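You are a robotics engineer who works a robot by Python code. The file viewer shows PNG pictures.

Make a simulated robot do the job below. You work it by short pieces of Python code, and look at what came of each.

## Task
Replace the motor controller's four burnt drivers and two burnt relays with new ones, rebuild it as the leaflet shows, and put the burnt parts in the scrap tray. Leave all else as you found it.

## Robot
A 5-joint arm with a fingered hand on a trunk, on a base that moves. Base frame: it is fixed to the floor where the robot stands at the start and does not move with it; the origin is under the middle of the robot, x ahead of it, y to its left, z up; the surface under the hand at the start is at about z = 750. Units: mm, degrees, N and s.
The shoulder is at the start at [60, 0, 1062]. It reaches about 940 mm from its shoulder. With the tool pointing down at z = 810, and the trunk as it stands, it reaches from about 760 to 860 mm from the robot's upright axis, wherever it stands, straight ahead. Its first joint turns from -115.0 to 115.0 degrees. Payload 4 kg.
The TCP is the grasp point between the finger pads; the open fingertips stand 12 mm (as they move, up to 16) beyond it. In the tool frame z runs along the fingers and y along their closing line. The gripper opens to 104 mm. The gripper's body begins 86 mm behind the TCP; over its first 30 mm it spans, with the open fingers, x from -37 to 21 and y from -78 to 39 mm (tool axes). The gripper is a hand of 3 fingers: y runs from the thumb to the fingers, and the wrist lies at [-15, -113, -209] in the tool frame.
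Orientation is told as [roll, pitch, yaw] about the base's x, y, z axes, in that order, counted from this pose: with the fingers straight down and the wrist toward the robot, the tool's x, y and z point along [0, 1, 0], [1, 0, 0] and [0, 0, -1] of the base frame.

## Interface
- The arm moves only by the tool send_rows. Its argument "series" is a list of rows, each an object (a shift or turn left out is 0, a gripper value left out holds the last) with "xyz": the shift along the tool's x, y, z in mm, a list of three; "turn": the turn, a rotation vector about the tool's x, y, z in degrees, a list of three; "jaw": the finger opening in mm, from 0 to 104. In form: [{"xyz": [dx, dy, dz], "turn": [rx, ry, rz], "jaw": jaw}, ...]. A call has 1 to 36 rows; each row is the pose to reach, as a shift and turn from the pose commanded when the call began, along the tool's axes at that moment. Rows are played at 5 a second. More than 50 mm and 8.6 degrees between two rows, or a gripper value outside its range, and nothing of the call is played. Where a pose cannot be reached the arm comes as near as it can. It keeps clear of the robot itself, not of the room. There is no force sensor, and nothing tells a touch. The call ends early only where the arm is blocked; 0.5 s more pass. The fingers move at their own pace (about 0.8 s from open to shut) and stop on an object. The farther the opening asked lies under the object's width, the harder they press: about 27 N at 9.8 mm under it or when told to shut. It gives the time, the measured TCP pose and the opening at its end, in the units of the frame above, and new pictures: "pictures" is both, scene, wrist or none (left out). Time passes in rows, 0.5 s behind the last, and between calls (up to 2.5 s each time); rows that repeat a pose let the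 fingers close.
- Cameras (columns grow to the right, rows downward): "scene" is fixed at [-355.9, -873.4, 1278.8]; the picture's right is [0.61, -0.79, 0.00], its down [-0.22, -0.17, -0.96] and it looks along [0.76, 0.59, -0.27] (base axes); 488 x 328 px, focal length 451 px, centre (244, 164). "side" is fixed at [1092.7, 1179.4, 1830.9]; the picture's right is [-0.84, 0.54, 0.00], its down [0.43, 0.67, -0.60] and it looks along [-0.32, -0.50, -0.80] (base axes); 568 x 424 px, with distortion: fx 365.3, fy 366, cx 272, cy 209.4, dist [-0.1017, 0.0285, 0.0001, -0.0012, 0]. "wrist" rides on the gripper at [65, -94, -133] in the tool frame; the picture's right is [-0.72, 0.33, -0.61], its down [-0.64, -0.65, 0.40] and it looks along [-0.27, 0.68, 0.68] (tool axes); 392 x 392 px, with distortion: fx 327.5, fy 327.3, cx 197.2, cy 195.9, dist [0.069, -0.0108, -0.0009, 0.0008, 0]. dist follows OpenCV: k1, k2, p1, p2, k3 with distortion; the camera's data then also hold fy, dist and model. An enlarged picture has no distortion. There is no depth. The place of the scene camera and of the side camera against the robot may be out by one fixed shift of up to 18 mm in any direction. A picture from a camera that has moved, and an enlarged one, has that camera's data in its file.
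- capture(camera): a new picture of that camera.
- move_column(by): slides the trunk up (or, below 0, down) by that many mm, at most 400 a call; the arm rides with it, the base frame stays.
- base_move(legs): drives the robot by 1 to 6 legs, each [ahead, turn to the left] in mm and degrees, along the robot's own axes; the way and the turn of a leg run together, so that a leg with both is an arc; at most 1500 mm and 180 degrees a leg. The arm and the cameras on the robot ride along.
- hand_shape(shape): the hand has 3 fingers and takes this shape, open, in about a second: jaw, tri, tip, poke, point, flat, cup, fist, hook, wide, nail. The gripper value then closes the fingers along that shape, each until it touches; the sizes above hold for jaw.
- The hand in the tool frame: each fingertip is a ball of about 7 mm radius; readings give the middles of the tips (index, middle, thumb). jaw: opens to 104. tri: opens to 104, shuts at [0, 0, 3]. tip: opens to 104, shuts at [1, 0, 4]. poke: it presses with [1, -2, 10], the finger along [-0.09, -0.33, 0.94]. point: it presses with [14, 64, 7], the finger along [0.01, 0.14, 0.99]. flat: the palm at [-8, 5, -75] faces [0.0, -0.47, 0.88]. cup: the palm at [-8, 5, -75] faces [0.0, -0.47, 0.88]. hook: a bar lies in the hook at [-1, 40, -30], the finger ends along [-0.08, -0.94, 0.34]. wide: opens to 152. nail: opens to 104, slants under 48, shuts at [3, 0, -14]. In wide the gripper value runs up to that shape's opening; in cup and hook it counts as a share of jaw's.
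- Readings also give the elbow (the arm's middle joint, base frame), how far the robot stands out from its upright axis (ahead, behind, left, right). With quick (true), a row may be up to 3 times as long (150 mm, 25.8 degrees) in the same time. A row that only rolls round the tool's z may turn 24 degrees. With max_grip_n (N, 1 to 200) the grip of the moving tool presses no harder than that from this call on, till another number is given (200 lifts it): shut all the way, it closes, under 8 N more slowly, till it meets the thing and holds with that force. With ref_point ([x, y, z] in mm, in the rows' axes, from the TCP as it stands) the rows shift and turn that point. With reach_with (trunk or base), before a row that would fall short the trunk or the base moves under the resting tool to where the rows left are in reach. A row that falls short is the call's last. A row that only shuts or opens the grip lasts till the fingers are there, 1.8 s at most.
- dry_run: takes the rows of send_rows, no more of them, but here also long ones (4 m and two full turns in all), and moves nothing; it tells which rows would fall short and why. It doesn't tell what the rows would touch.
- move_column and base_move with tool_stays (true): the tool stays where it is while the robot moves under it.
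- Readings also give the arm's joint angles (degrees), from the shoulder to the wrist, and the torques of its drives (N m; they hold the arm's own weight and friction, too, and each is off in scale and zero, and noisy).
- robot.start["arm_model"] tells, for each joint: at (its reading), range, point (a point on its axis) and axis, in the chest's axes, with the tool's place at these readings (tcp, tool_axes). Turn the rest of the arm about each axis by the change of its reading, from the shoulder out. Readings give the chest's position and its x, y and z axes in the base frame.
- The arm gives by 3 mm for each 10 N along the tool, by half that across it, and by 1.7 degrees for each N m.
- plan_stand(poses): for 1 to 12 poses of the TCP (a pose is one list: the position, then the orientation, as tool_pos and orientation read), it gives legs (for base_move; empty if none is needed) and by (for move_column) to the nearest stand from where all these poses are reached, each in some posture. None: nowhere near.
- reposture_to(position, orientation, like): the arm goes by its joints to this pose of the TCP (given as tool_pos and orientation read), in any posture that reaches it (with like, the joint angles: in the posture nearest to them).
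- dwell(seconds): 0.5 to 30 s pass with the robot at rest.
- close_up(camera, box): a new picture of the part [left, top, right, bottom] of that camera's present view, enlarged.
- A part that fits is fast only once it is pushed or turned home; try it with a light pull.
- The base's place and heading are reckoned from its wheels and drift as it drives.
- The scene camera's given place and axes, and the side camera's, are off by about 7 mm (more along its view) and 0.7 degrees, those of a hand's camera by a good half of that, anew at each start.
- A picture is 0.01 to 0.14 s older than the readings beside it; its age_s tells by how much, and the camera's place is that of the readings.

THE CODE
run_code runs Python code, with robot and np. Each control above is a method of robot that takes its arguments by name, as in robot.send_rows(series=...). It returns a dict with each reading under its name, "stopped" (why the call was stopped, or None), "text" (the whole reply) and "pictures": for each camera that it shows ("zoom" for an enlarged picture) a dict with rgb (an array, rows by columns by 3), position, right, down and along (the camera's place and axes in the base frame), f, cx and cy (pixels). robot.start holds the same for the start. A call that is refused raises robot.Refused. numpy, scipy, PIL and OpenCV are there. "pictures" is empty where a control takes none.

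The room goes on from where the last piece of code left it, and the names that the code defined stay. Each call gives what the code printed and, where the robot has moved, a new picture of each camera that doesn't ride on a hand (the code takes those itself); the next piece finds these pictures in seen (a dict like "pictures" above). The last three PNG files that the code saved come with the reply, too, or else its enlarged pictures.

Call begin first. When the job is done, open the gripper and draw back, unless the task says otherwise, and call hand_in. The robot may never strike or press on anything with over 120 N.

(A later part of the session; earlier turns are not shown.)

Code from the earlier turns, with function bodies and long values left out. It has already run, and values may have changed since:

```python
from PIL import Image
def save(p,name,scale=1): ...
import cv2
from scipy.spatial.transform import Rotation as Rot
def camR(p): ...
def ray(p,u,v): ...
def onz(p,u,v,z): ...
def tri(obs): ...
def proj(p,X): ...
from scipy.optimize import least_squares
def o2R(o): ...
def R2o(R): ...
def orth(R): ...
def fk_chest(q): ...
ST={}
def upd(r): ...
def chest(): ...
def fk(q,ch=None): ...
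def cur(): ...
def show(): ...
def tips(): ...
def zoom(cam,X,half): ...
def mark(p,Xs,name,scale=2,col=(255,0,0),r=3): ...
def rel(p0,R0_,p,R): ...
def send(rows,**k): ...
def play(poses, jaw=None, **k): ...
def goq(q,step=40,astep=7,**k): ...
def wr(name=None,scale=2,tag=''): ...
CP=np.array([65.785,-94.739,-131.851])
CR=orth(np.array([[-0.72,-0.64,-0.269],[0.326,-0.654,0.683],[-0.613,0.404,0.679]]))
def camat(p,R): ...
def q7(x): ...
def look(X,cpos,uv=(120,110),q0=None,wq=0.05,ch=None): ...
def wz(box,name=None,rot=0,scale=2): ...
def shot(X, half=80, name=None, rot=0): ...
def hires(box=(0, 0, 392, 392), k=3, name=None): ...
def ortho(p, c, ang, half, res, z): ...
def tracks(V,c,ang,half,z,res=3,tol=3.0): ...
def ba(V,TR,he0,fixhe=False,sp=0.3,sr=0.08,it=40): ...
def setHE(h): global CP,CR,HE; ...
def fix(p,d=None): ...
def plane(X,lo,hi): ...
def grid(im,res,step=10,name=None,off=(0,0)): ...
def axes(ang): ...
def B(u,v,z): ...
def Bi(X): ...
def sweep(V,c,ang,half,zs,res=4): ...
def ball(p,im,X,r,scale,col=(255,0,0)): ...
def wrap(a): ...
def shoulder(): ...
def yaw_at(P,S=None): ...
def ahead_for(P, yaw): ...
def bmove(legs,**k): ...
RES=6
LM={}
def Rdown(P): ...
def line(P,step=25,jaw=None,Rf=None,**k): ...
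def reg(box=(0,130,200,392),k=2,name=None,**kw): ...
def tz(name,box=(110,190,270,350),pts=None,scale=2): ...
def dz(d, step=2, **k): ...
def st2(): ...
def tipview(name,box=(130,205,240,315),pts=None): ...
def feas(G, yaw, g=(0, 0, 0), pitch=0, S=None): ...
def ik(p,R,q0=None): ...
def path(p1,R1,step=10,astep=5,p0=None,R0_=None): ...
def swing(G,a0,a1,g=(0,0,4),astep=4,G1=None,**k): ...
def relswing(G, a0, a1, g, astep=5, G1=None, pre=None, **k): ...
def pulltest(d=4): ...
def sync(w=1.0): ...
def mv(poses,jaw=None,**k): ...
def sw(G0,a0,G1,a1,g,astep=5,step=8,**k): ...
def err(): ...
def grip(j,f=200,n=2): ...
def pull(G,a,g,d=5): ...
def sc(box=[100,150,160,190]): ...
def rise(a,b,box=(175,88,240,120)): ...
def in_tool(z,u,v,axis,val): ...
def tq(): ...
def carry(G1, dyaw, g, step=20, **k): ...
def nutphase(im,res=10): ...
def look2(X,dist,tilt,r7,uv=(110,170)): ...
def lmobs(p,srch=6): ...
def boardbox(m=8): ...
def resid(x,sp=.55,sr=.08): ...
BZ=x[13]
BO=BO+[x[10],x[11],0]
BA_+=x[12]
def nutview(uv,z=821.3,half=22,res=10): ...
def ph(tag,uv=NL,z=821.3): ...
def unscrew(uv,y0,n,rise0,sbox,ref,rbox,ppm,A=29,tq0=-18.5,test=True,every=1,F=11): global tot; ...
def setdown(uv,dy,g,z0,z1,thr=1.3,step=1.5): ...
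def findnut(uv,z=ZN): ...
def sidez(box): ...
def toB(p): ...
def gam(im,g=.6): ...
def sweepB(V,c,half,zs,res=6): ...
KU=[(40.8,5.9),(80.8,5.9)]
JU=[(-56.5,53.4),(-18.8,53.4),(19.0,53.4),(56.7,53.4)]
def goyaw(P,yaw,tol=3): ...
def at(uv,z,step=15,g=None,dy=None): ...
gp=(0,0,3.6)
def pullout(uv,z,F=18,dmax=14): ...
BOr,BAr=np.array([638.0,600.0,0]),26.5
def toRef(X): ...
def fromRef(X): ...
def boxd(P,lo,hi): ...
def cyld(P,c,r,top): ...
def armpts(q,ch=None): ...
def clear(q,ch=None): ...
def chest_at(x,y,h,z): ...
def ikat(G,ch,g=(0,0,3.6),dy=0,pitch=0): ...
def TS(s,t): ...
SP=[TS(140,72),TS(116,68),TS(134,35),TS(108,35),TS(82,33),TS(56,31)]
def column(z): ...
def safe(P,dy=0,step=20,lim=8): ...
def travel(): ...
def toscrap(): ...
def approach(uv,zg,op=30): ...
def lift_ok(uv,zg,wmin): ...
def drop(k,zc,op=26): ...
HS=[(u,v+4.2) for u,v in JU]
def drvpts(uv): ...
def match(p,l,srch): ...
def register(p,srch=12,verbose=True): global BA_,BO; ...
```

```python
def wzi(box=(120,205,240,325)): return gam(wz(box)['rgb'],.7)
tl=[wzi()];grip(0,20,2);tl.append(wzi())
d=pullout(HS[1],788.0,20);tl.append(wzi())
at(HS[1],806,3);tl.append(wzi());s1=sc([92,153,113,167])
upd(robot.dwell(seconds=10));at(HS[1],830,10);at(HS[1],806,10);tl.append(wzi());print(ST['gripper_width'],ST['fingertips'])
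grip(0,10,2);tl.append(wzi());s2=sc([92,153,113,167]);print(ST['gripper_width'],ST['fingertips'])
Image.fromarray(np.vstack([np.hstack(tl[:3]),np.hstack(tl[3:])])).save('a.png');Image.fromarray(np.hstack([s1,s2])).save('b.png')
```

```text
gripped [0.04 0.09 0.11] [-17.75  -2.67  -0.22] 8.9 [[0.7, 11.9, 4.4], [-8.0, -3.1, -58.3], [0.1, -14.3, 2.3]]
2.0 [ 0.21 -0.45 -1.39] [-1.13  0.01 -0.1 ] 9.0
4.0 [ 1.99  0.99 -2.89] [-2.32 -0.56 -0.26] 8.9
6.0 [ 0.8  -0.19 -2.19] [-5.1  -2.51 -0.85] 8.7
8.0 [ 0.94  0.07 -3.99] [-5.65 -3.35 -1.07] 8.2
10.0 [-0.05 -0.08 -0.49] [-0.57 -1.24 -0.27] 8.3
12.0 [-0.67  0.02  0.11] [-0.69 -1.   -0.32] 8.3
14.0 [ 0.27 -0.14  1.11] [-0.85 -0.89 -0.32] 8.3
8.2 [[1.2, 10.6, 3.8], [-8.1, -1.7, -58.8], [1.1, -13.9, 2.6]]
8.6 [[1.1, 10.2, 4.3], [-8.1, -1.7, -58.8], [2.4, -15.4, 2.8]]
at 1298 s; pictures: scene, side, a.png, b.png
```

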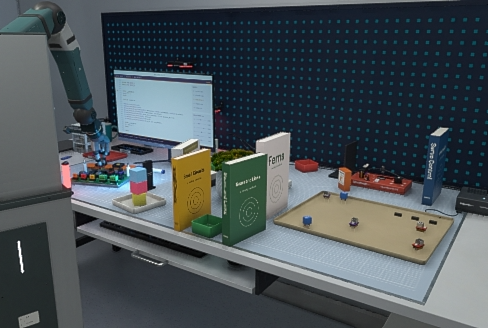

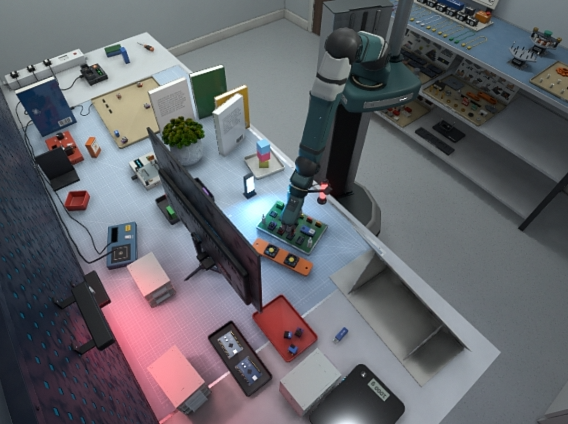

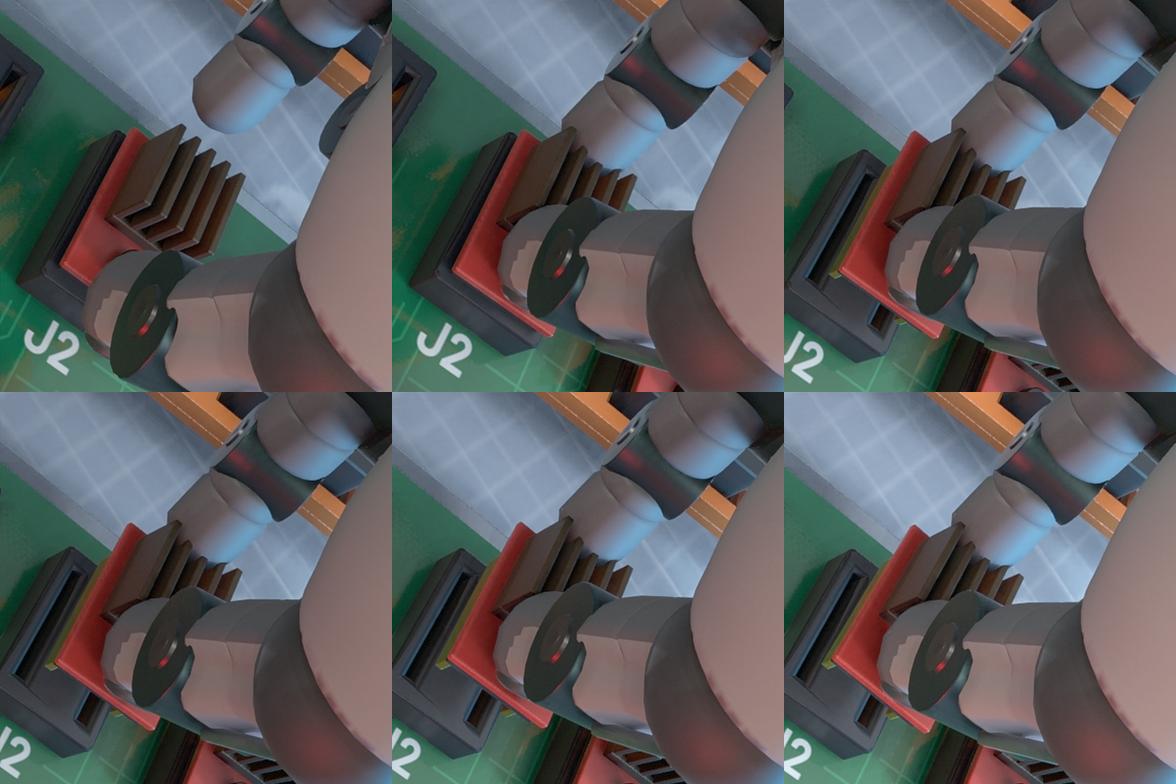

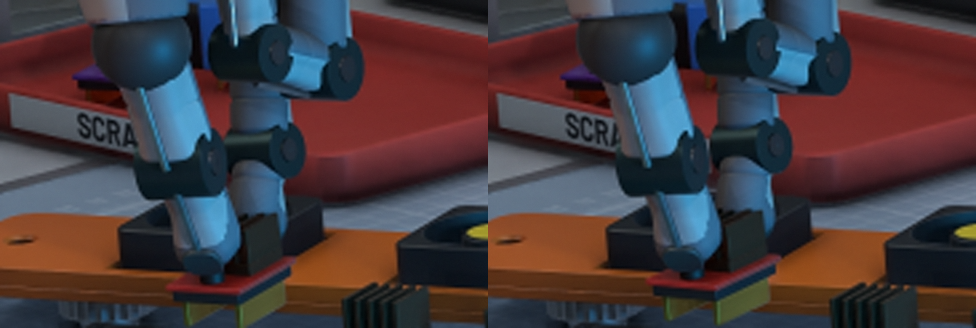

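```python
def lift_ok(uv,zg,wmin):
    at(uv,zg+18,3);at(uv,zg+50,10);sync(.5);tipview('b.png');print('held width',ST['gripper_width'])
    if ST['gripper_width']<wmin: raise RuntimeError('nothing held')
def pullout(uv,z,F=18,dmax=14):
    grip(0,F,2);t0=tq();print('gripped',err(),t0,ST['gripper_width'])
    for d in np.arange(4,dmax+.1,2):
        at(uv,z+d,1)
        if d>=10 and abs(tq()[0]-t0[0])<1.6:break
    print(d,err(),tq()-t0,ST['gripper_width']);return d
at(HS[1],840,10);toscrap();drop(3,775)
travel();goyaw(B(*HS[2],0),BA_);approach(HS[2],788.0,28);tipview('c.png',pts=drvpts(HS[2]))
d=pullout(HS[2],788.0,20);lift_ok(HS[2],788,5)
```

```text
scrap stand [206.0, 501.6, 78.4]
reg n=7 err med 0.01 max 0.03 BO [637.15 611.02  -0.39] ang 27.72 tilt [-0.01  0.02] TCP [ 23.27  38.43 903.69] ori [ -0.11  -0.18 -23.52]
{} {'leaf': 55, 'mon': 26}
{'leaf': 57, 'mon': 23}
down at 775.5 [-1.4  -2.07  1.29] [2.34 0.98 0.08]
{'leaf': 55, 'mon': 23} {'leaf': 59, 'mon': 33} {}
stand [152.6, 271.0, 78.2] yaw off 0.23 r 608
reg n=4 err med 0.02 max 0.02 BO [632.35 607.9    0.13] ang 27.84 tilt [0.02 0.02] TCP [ 16.61  61.86 882.77] ori [ 0.02  0.11 -0.24]
stand [152.6, 271.0, 78.2] yaw off 0.41 r 604
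reg n=5 err med 0.02 max 0.02 BO [632.93 609.09  -1.07] ang 27.78 tilt [0.03 0.05] TCP [ 20.27  58.23 816.57] ori [-0.35  0.03  0.02]
[ 0.67  1.18 -1.03] [-19.53  -3.91  -0.57]
gripped [ 0.66  0.74 -0.63] [-19.3   -4.54  -0.68] 10.7
10.0 [ 0.36 -0.46  0.87] [0.21 0.5  0.09] 10.5
held width 10.1
at 1342 s; pictures: scene, side, a.png, c.png, b.png
```

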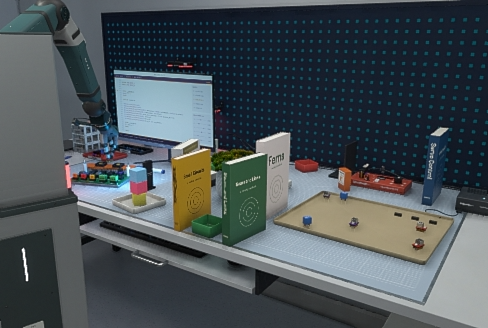

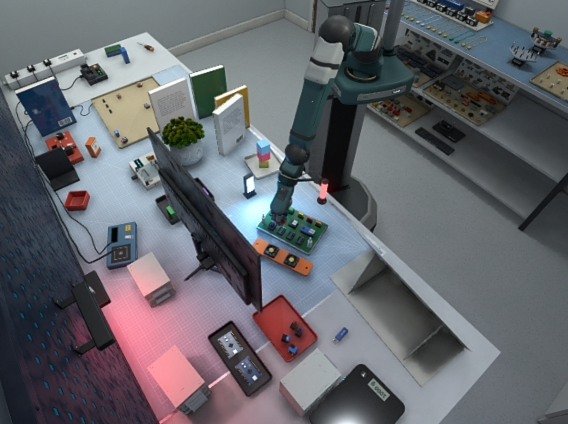

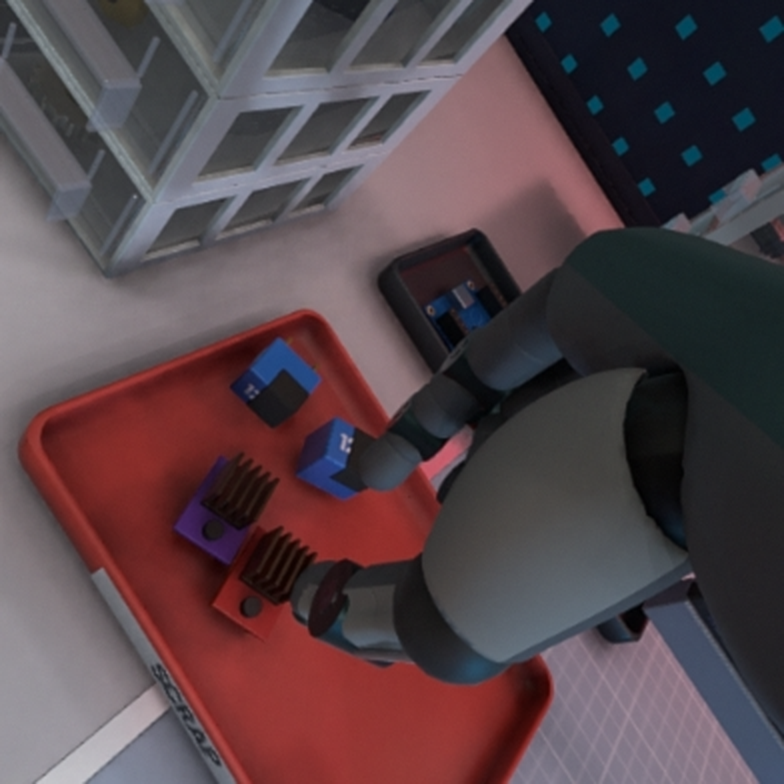

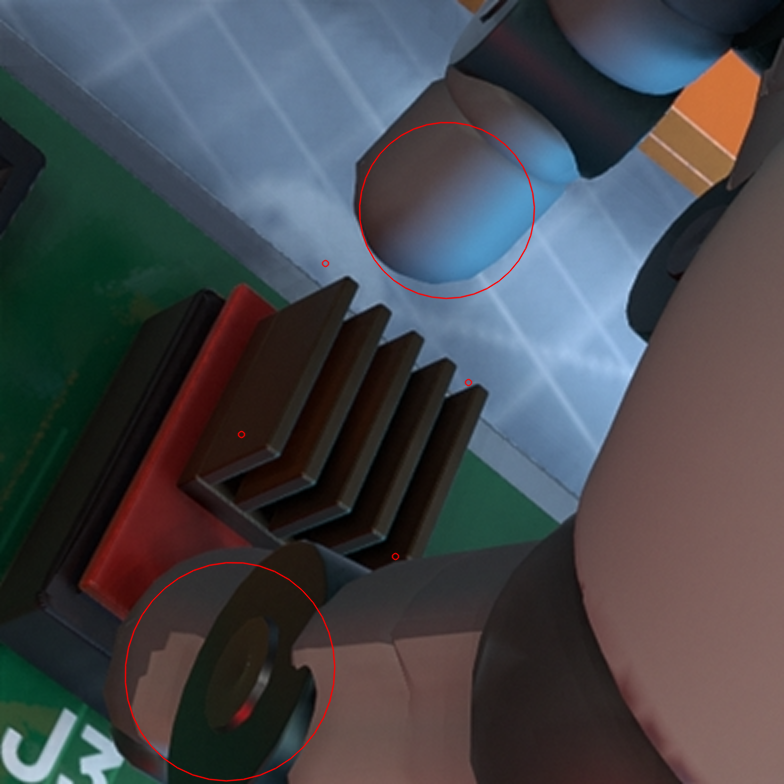

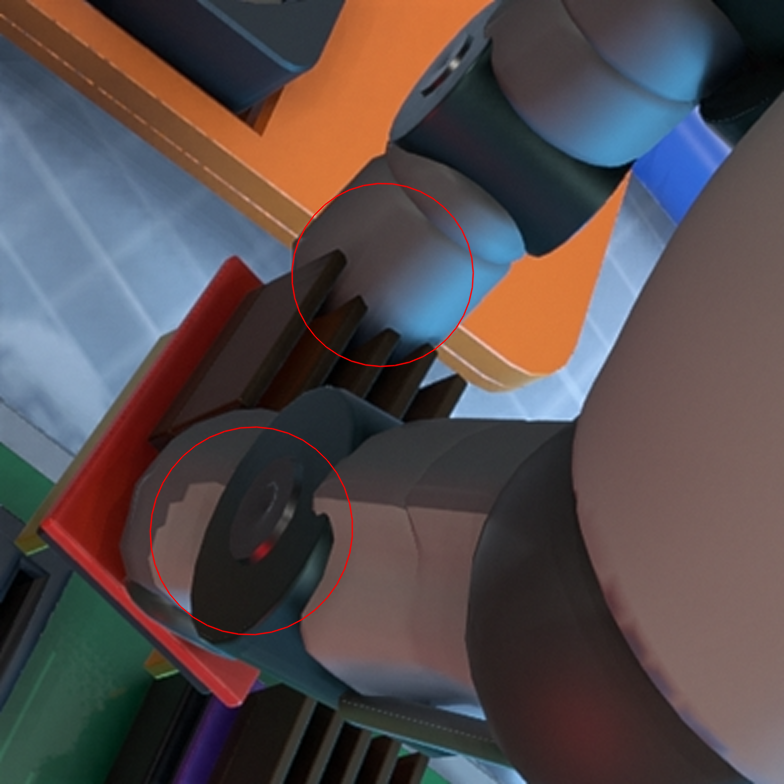

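```python
SP[4]=TS(80,33);SP[5]=TS(53,30)
toscrap();drop(4,775)
travel();goyaw(B(*HS[3],0),BA_);approach(HS[3],787.6,28);tipview('c.png',pts=drvpts(HS[3]))
d=pullout(HS[3],787.6,20);lift_ok(HS[3],787.6,5)
```

```text
scrap stand [200.5, 507.0, 79.0]
reg n=7 err med 0.02 max 0.04 BO [634.03 613.65   0.05] ang 28.13 tilt [ 0.03 -0.03] TCP [ 22.47  38.75 902.05] ori [ -0.07   0.07 -23.43]
{} {'leaf': 55, 'mon': 26}
{'leaf': 58, 'mon': 19}
down at 774.0 [ 0.13 -0.56 -0.35] [1.38 0.55 0.08]
{'leaf': 55, 'mon': 19} {'leaf': 59, 'mon': 33} {}
stand [146.0, 221.1, 78.9] yaw off 0.08 r 638
register: only ['J3', 'J4']
stand [146.0, 221.1, 78.9] yaw off 0.10 r 637
reg n=3 err med 0.05 max 0.06 BO [630.57 613.08  -1.49] ang 28.31 tilt [0.03 0.01] TCP [ 58.47  60.08 814.49] ori [-0.07  0.19 -0.11]
[ 1.12 -0.   -0.91] [-19.7   -4.72  -0.61]
gripped [ 0.84 -0.31 -0.81] [-18.28  -2.94  -0.07] 12.4
10.0 [ 0.83 -0.76 -0.21] [-1.54 -1.67 -0.52] 11.6
held width 11.7
at 1385 s; pictures: scene, side, a.png, c.png, b.png
```

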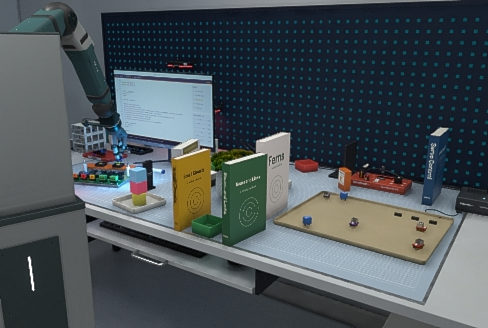

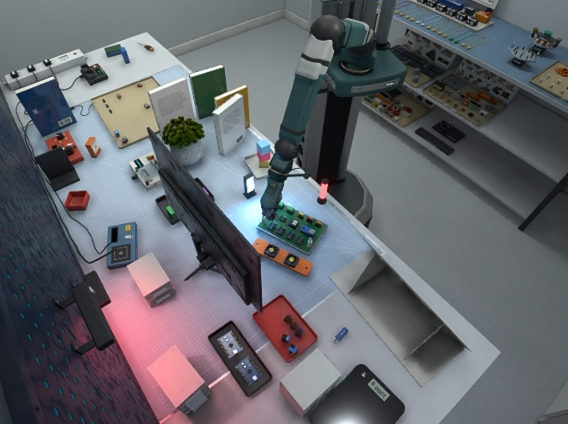

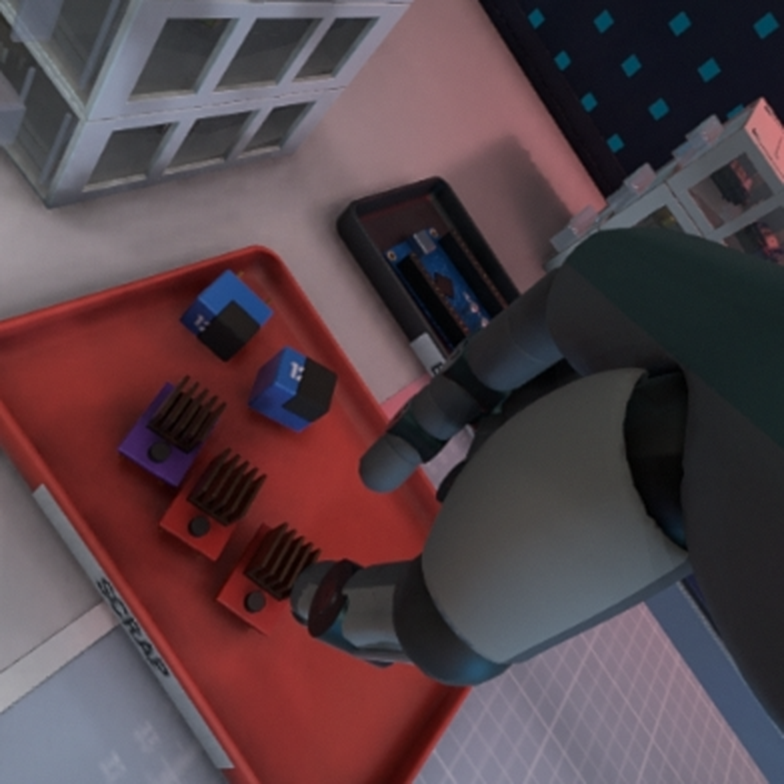

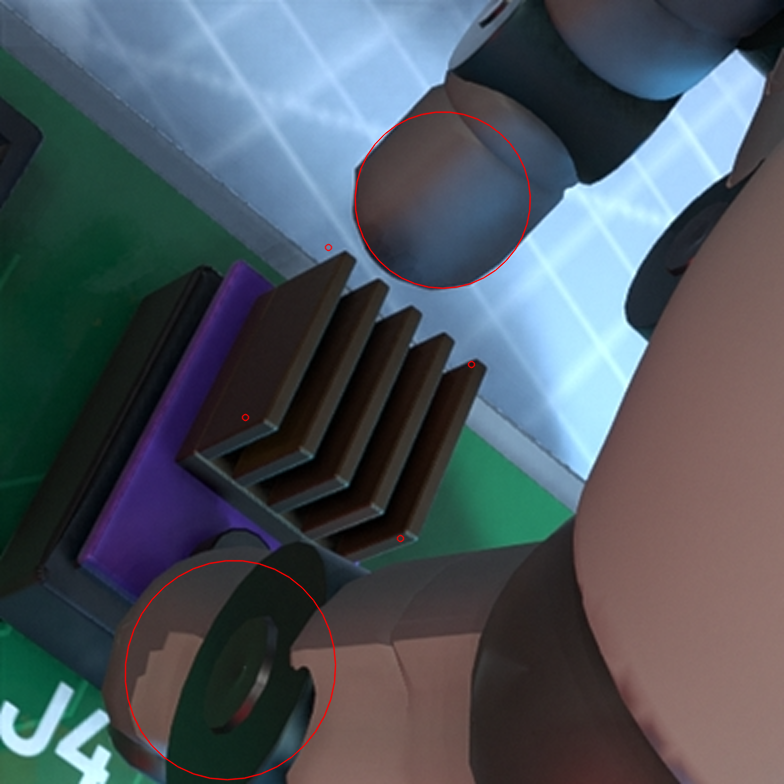

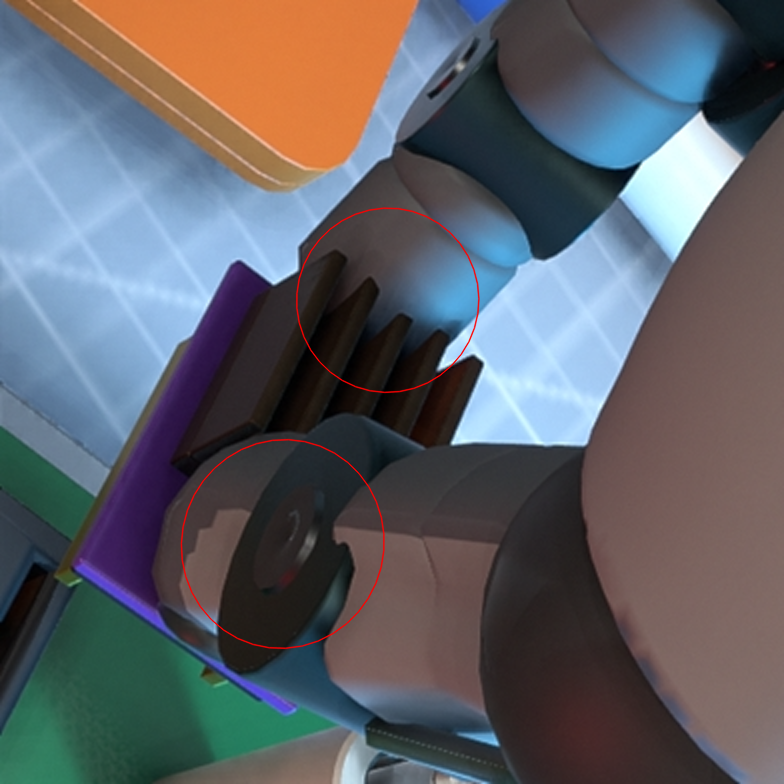

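```python
toscrap();drop(5,775)
travel();goyaw(B(20,40,0),BA_,10);grip(60)
VS=[]
for uvz,dy in [((0,30,860),-20),((60,20,850),0),((90,10,850),15),((20,0,850),15),((100,30,870),-22),((-10,20,850),0)]:
    carry(B(*uvz),dy,gp,20);sync(.5);h=reg((0,130,200,392),3.3)
    if h['ok']:VS.append(toB(h))
Image.fromarray(np.hstack([gam(VS[0]['rgb']),gam(VS[2]['rgb'])])).save('b.png')
```

```text
scrap stand [201.3, 496.4, 78.9]
reg n=7 err med 0.02 max 0.05 BO [631.22 619.37   0.6 ] ang 28.63 tilt [ 0.08 -0.03] TCP [ 24.99  36.46 902.8 ] ori [ -0.13   0.16 -23.33]
{} {'leaf': 55, 'mon': 26}
{'leaf': 59, 'mon': 8}
down at 772.5 [-1.1  -0.57  1.3 ] [ 0.23 -0.25  0.06]
{'mon': 11, 'leaf': 55} {'leaf': 59, 'mon': 33} {}
stand [154.5, 260.0, 78.8] yaw off -0.51 r 588
reg n=6 err med 0.02 max 0.02 BO [629.97 617.85   0.15] ang 28.70 tilt [0.   0.01] TCP [ -0.1   30.53 862.45] ori [ 14.71   0.11 -17.5 ]
reg n=7 err med 0.02 max 0.09 BO [630.26 617.04  -0.21] ang 28.57 tilt [ 0.02 -0.08] TCP [ 57.76  21.09 853.51] ori [ 0.09 -0.08 -3.47]
reg n=5 err med 0.03 max 0.05 BO [630.6  617.52  -1.4 ] ang 28.85 tilt [0.11 0.07] TCP [ 88.97   9.33 853.6 ] ori [-10.87  -0.21   8.25]
reg n=9 err med 0.02 max 0.06 BO [630.06 618.14  -0.58] ang 28.71 tilt [ 0.05 -0.02] TCP [ 20.46  -0.21 853.28] ori [-10.68   0.06  15.39]
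reg n=4 err med 0.04 max 0.21 BO [631.11 617.83  -0.42] ang 28.63 tilt [ 0.01 -0.01] TCP [100.77  28.83 874.32] ori [ 16.21   0.19 -29.43]
reg n=8 err med 0.03 max 0.05 BO [631.21 618.61   0.  ] ang 28.76 tilt [-0.03 -0.09] TCP [ -8.16  19.41 852.9 ] ori [-0.18 -0.06  3.54]
at 1427 s; pictures: scene, side, a.png, b.png
```

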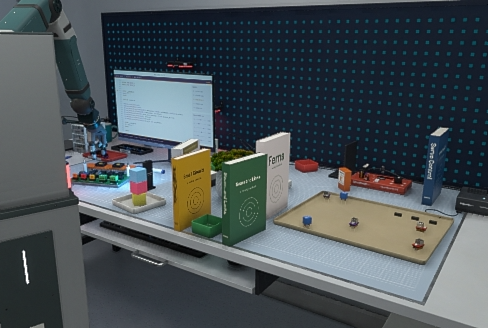

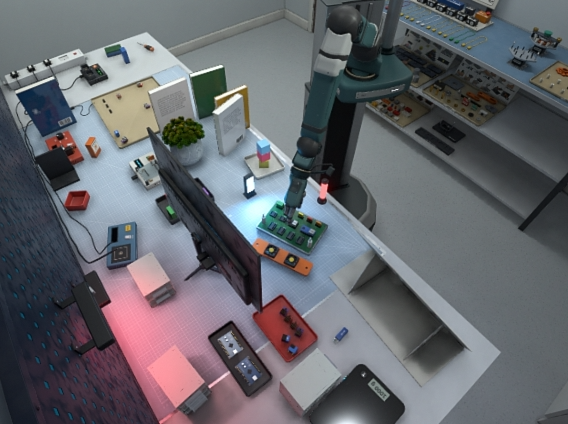

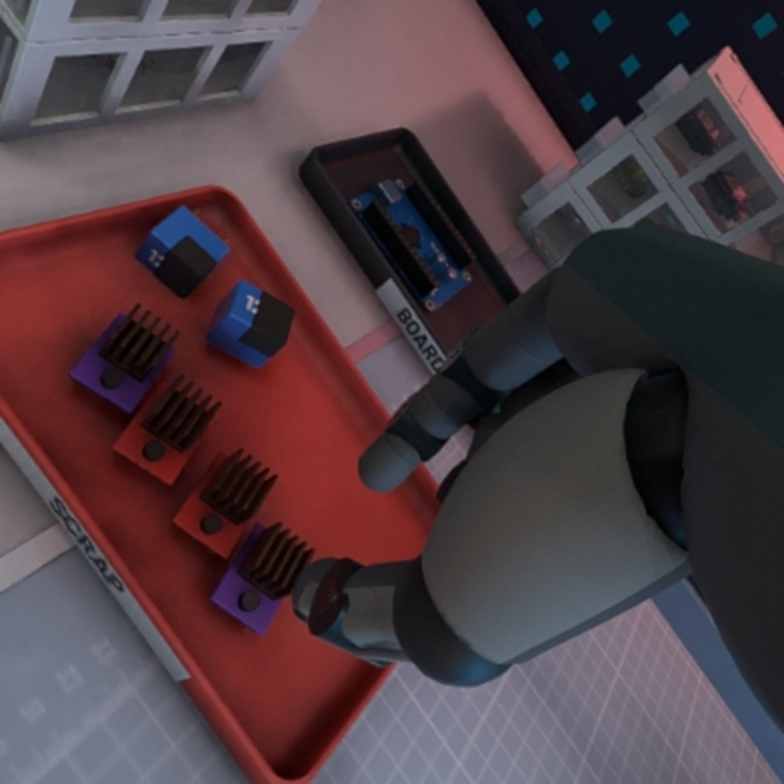

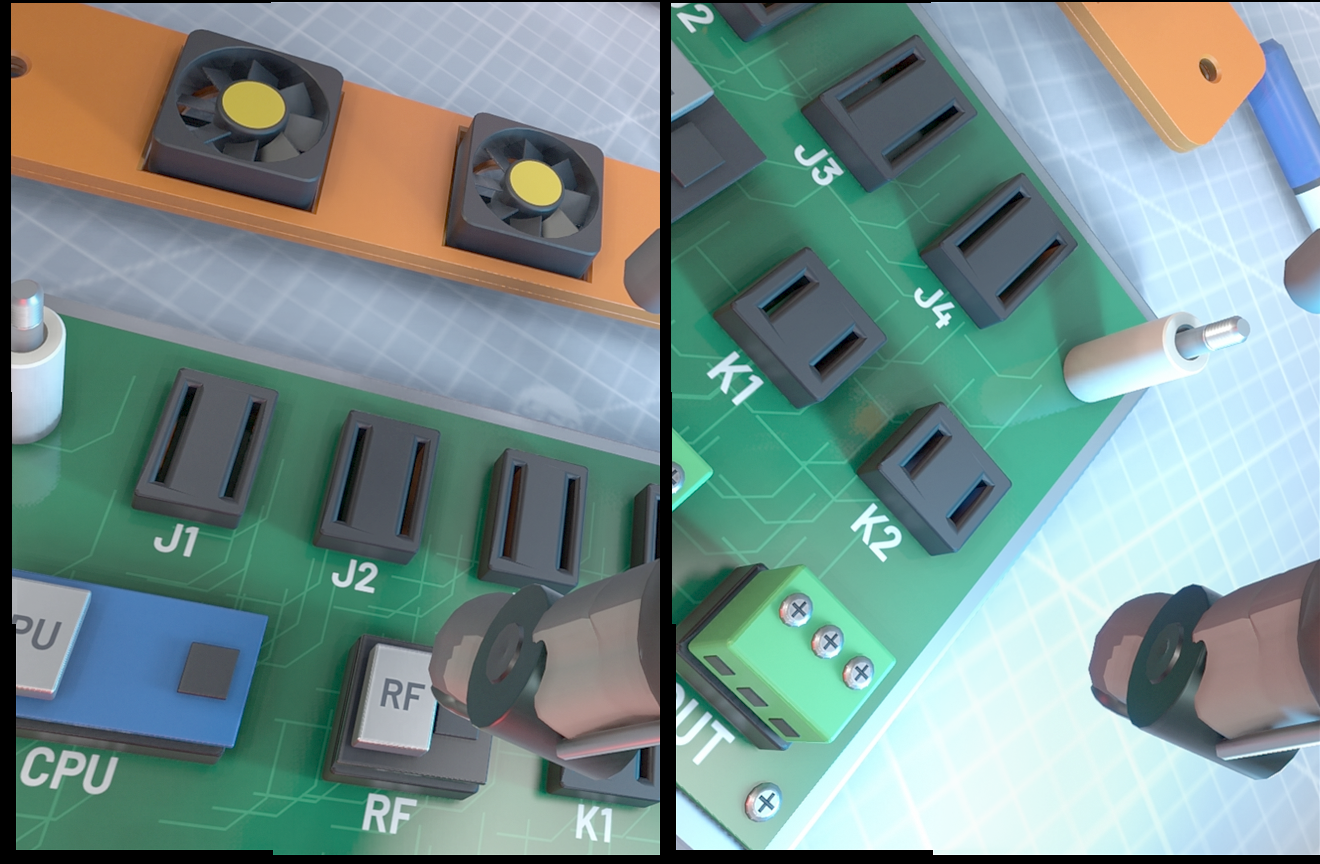

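```python
tl=[]
def sweep2(V,c,half,zs,res=8):
    best=[]
    for z in zs:
        ims=[]
        for p in V:
            im=ortho(p,c,90,half,res,z)[0].astype('f4')
            if (im.sum(2)<1).mean()<0.01:
                g=np.log(im.mean(2)+5);g=cv2.GaussianBlur(g,(0,0),1)-cv2.GaussianBlur(g,(0,0),res*.6);ims.append(g/np.linalg.norm(g))
        best.append(np.linalg.norm(np.mean(ims,0)))
    return zs[int(np.argmax(best))],max(best),len(ims)
use={0:[0,5],1:[0,1,3,5],2:[0,1,2,3],3:[1,2,4],4:[1,2,3],5:[2,4]}
for i,uv in enumerate(JU+KU):
    V=[VS[k] for k in use[i]];print(uv,sweep2(V,(uv[0],uv[1]+2),(12,14 if i<4 else 9),np.arange(772,778,.1)))
    ims=[ortho(p,uv,90,(14,17),14,774.4)[0] for p in V];ims=[m for m in ims if (m.sum(2)<1).mean()<.1]
    tl.append(grid(gam(np.mean(ims,0),.45),14,2))
Image.fromarray(np.vstack([np.hstack(tl[:3]),np.hstack(tl[3:])])).save('a.png')
```

```text
(-56.5, 53.4) (np.float64(772.8000000000002), np.float32(0.95721465), 2)
(-18.8, 53.4) (np.float64(773.2000000000003), np.float32(0.9376958), 4)
(19.0, 53.4) (np.float64(773.2000000000003), np.float32(0.932791), 4)
(56.7, 53.4) (np.float64(773.2000000000003), np.float32(0.9688728), 3)
(40.8, 5.9) (np.float64(773.3000000000003), np.float32(0.97542983), 3)
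(80.8, 5.9) (np.float64(773.6000000000004), np.float32(0.97237647), 2)
at 1427 s; pictures: a.png
```

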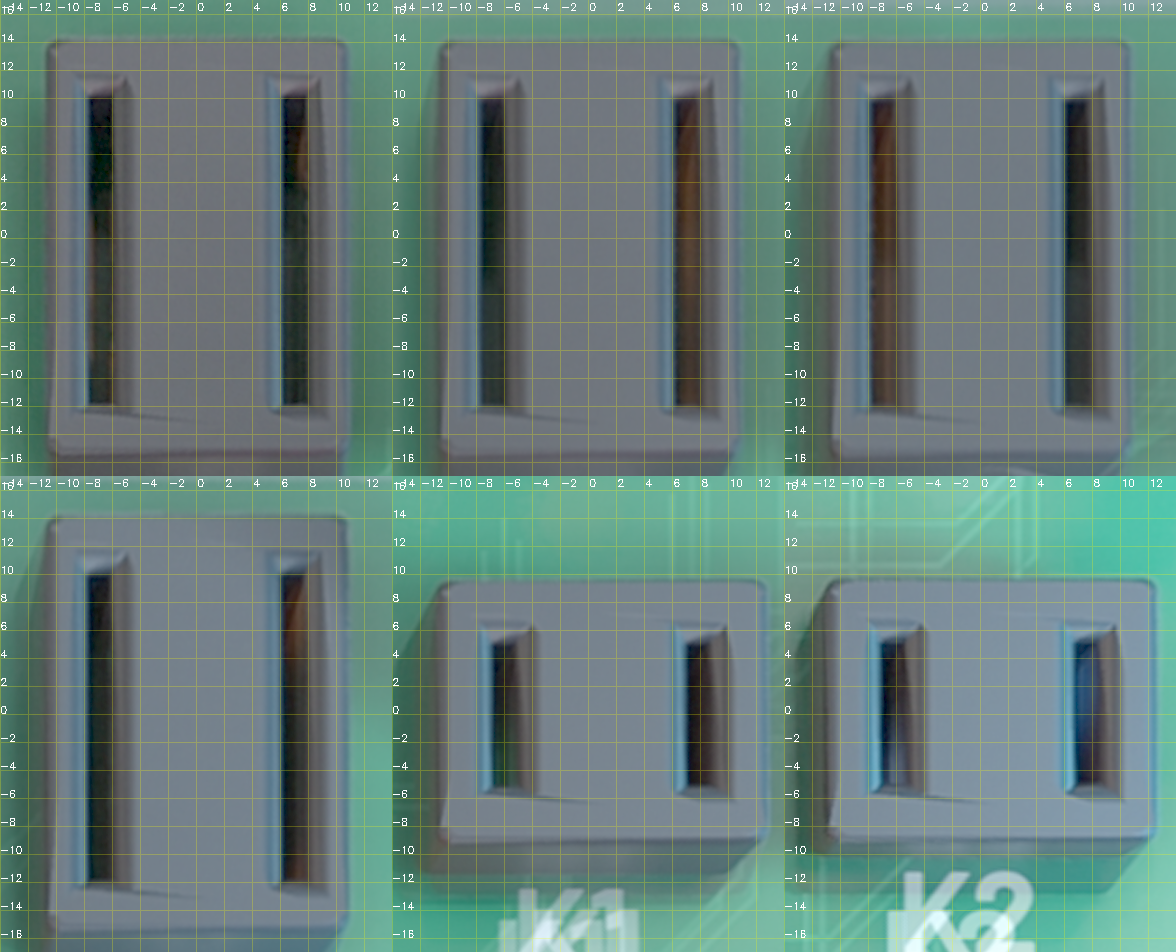

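```python
JS=[(-56.3,53.25),(-18.6,53.25),(19.2,53.25),(56.9,53.25)];KS=[(41.8,6.5),(81.8,6.5)];ZS=773.9
def refpose():
    x,y,h=ST['robot x, y, heading'];return toRef(np.array([x,y,0.]))[:2],h-(BA_-BAr)
grip(30);carry(B(0,30,960),0,gp,25);column(1240);qT=np.array([75,20,0,115,0,8,0.]);goq(qT,35,7);sync();show();print(refpose())
bmove([[0,96-refpose()[1]],[-640,0]]);sync();show();print(refpose(),ST['stands out'])
goq([92,20,0,112,0,25,0]);sync();w=fix(wr('a.png'));show()
```

```text
t 1433.6 pos [705.4, 371.7, 1108.2] ori [0.2, 0.0, 3.5] w 28.9 q [74.8, 20.2, 0.0, 115.3, 0.0, 7.5, 0.5] base [154.6, 260.1, 78.8] chest [153.8, 260.7, 1236.3] stop None
(array([147.6 , 260.61]), np.float64(76.53504918657717))
t 1438.5 pos [728.0, -86.2, 1107.1] ori [0.2, -0.1, 23.5] w 28.9 q [74.9, 20.1, 0.0, 115.4, 0.0, 7.5, 0.3] base [245.2, -376.0, 98.8] chest [247.7, -377.7, 1238.6] stop None
(array([ 212.99, -378.57]), np.float64(96.53504918657717)) [286.0, 286.0, 326.0, 564.0]
t 1440.0 pos [730.9, -244.6, 1105.6] ori [0.1, 14.1, 6.8] w 28.9 q [91.9, 19.7, 0.0, 112.1, 0.0, 25.2, 0.0] base [245.2, -375.9, 98.8] chest [247.7, -377.3, 1238.6] stop None
at 1440 s; pictures: scene, side, a.png
```

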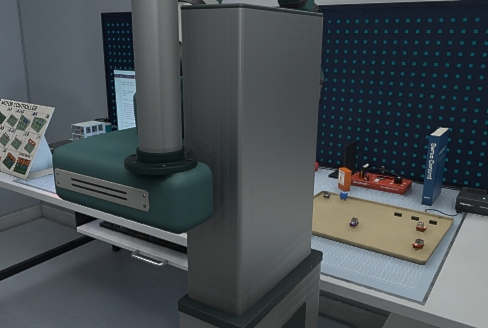

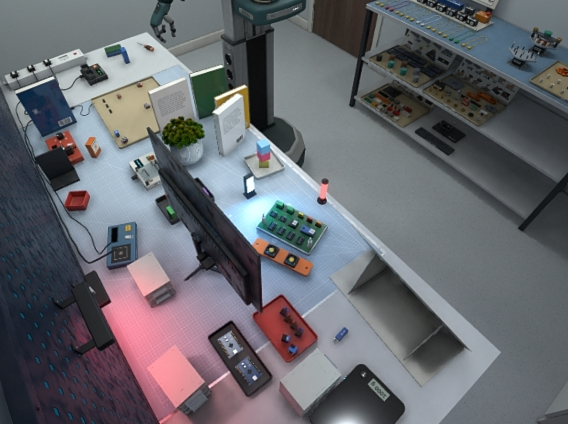

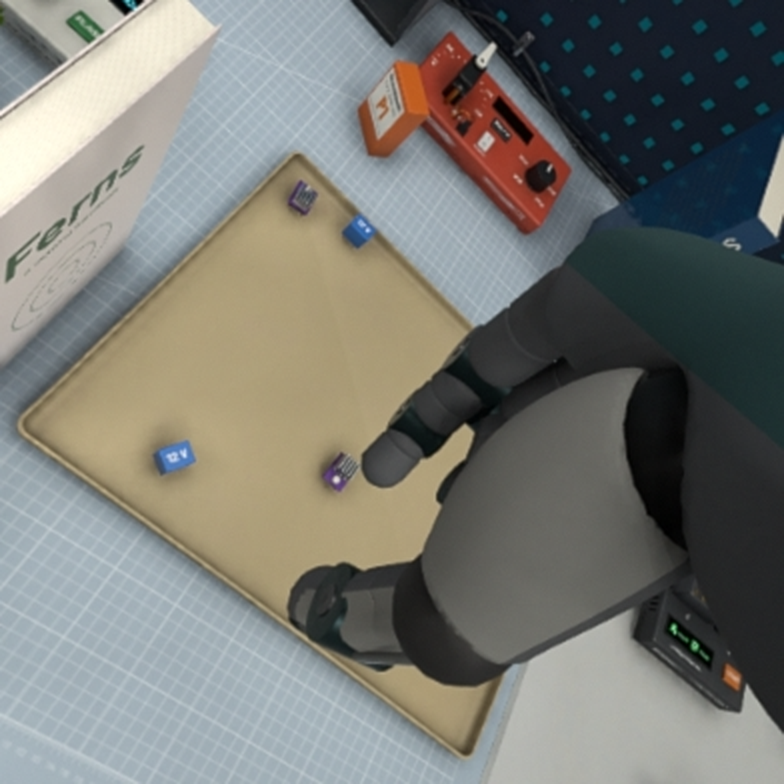

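```python
grip(100);TV=[];TV.append(fix(hires((0,40,260,330),3)))
goq([108,24,0,108,0,25,0]);sync();TV.append(fix(hires((0,60,260,330),3)));w2=fix(wr('c.png'));show()
TC=np.array([880,-380.])
for k,n in enumerate(['a.png','b.png']):
    im=ortho(TV[k],TC,0,(270,220),2.4,775)[0];grid(im,2.4,20,n)
```

```text
t 1446.6 pos [753.8, -385.5, 1093.2] ori [0.0, 14.2, -9.2] w 95.5 q [107.8, 24.0, 0.0, 107.9, 0.0, 25.2, 0.0] base [245.2, -375.9, 98.8] chest [247.7, -377.2, 1238.6] stop None
at 1447 s; pictures: scene, side, c.png, a.png, b.png
```

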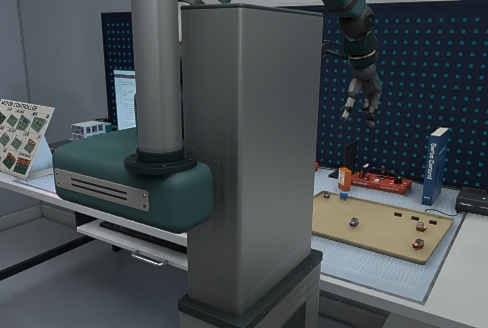

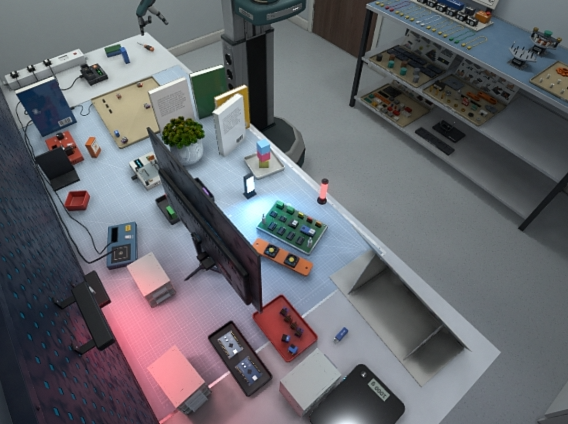

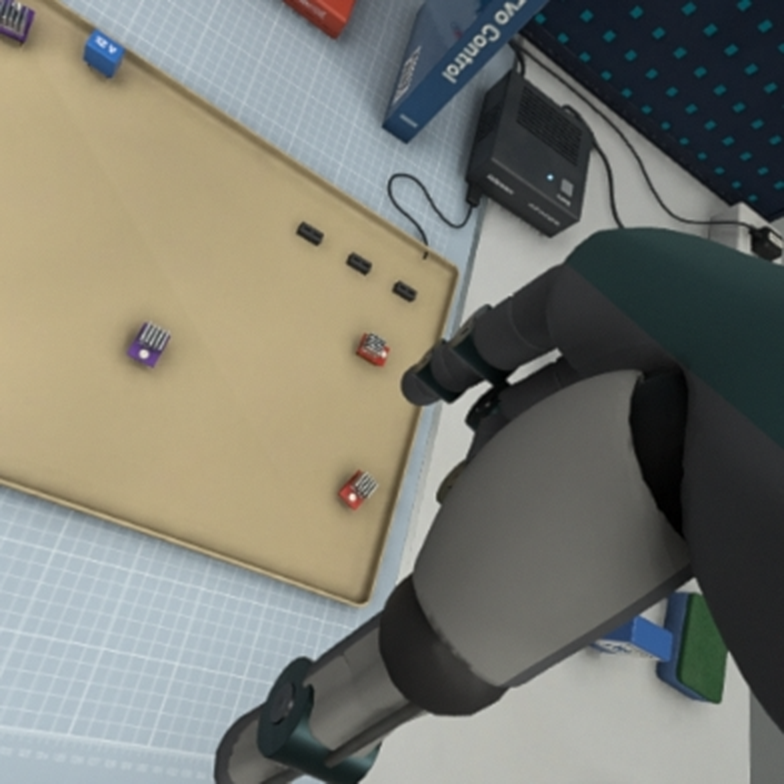

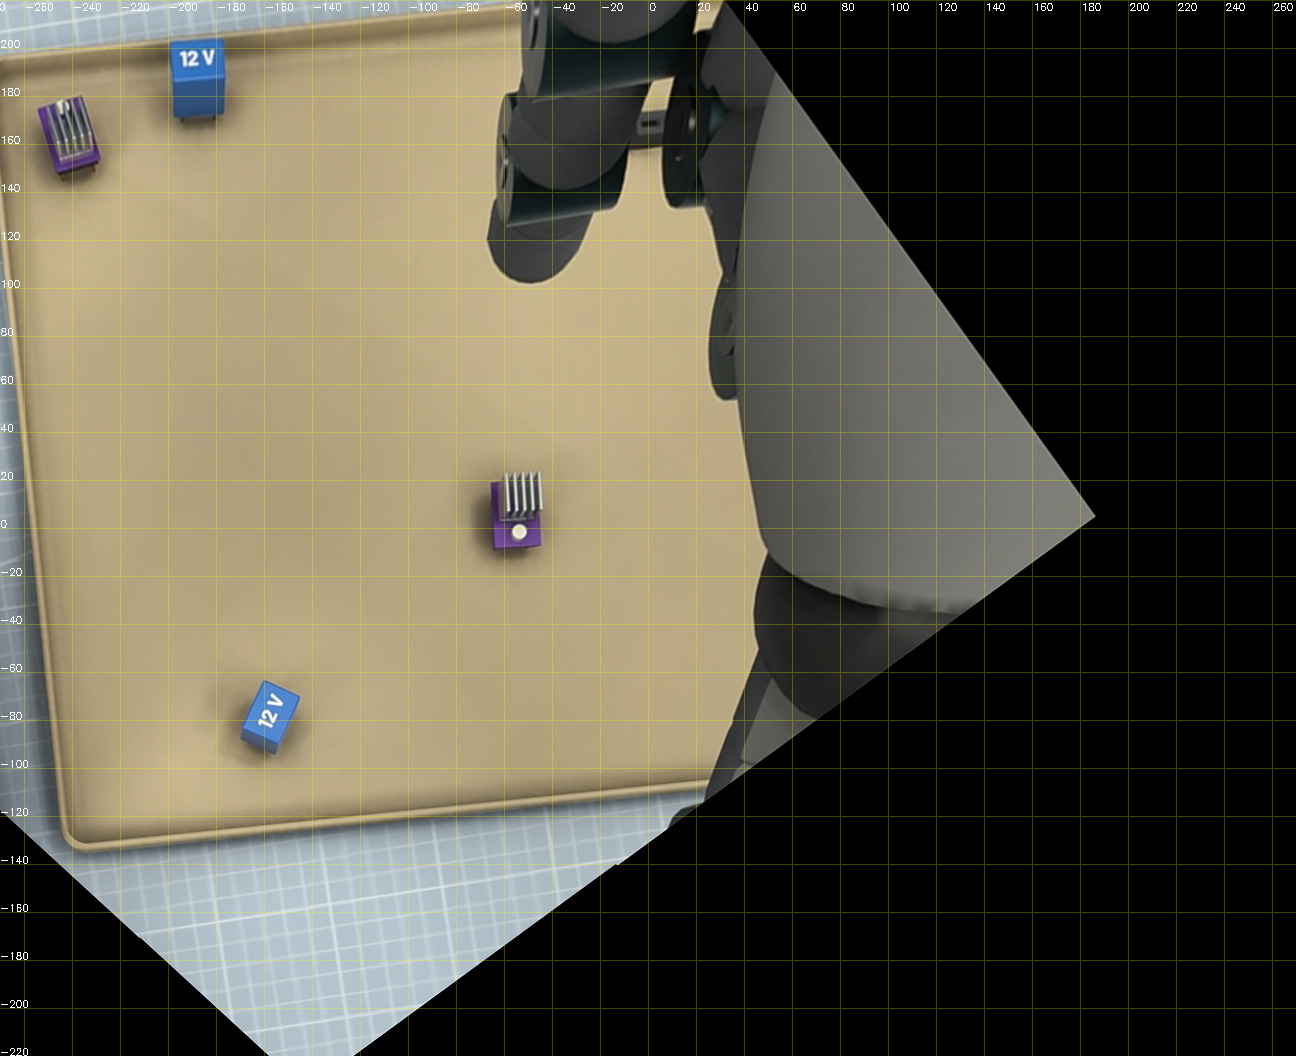

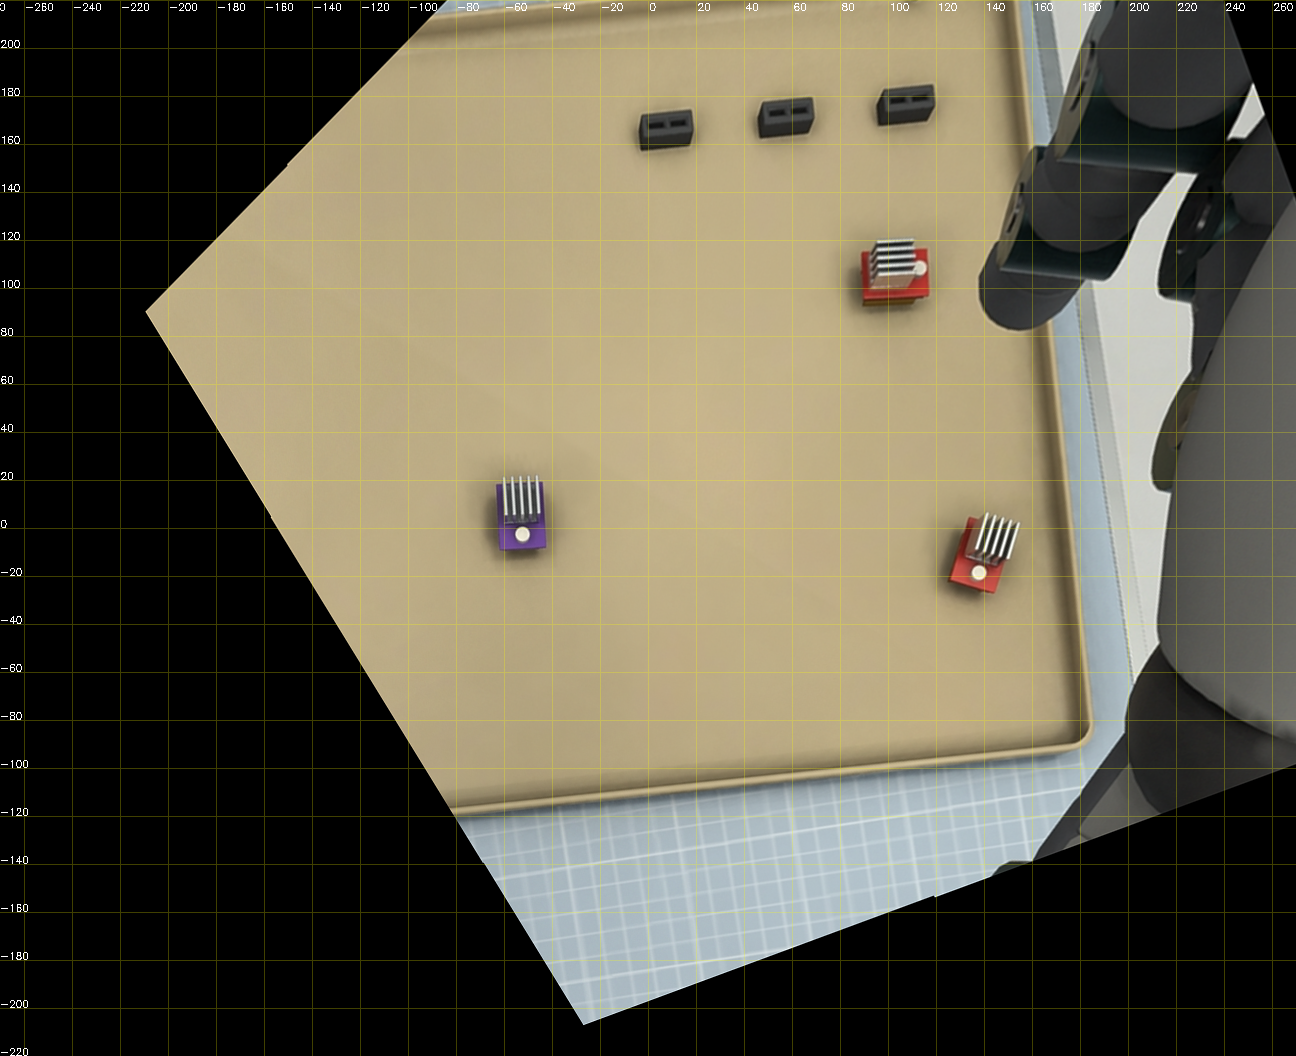

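```python
goq([80,12,0,118,0,25,0]);sync();w1=fix(wr('a.png'));show()
goq([70,0,0,128,0,45,0]);sync();w2=fix(wr('b.png'));show()
goq([85,35,0,85,0,40,0]);sync();w3=fix(wr('c.png'));show()
```

```text
t 1449.0 pos [680.8, -153.2, 1133.1] ori [0.2, 11.8, 18.4] w 95.5 q [80.1, 12.0, 0.0, 118.2, 0.0, 24.6, 0.2] base [245.2, -375.9, 98.8] chest [247.6, -377.2, 1238.6] stop None
t 1450.2 pos [520.7, -145.8, 1150.8] ori [0.1, 29.7, 28.7] w 95.8 q [69.9, -0.8, 0.0, 128.8, 0.0, 44.7, 0.0] base [245.2, -375.9, 98.8] chest [247.4, -377.4, 1238.6] stop None
t 1452.2 pos [820.0, -162.1, 1113.9] ori [-0.1, 17.6, 14.0] w 95.8 q [85.0, 35.9, 0.0, 83.7, 0.0, 41.0, -0.3] base [245.2, -375.9, 98.8] chest [247.6, -377.3, 1238.6] stop None
at 1452 s; pictures: scene, side, a.png, b.png, c.png
```

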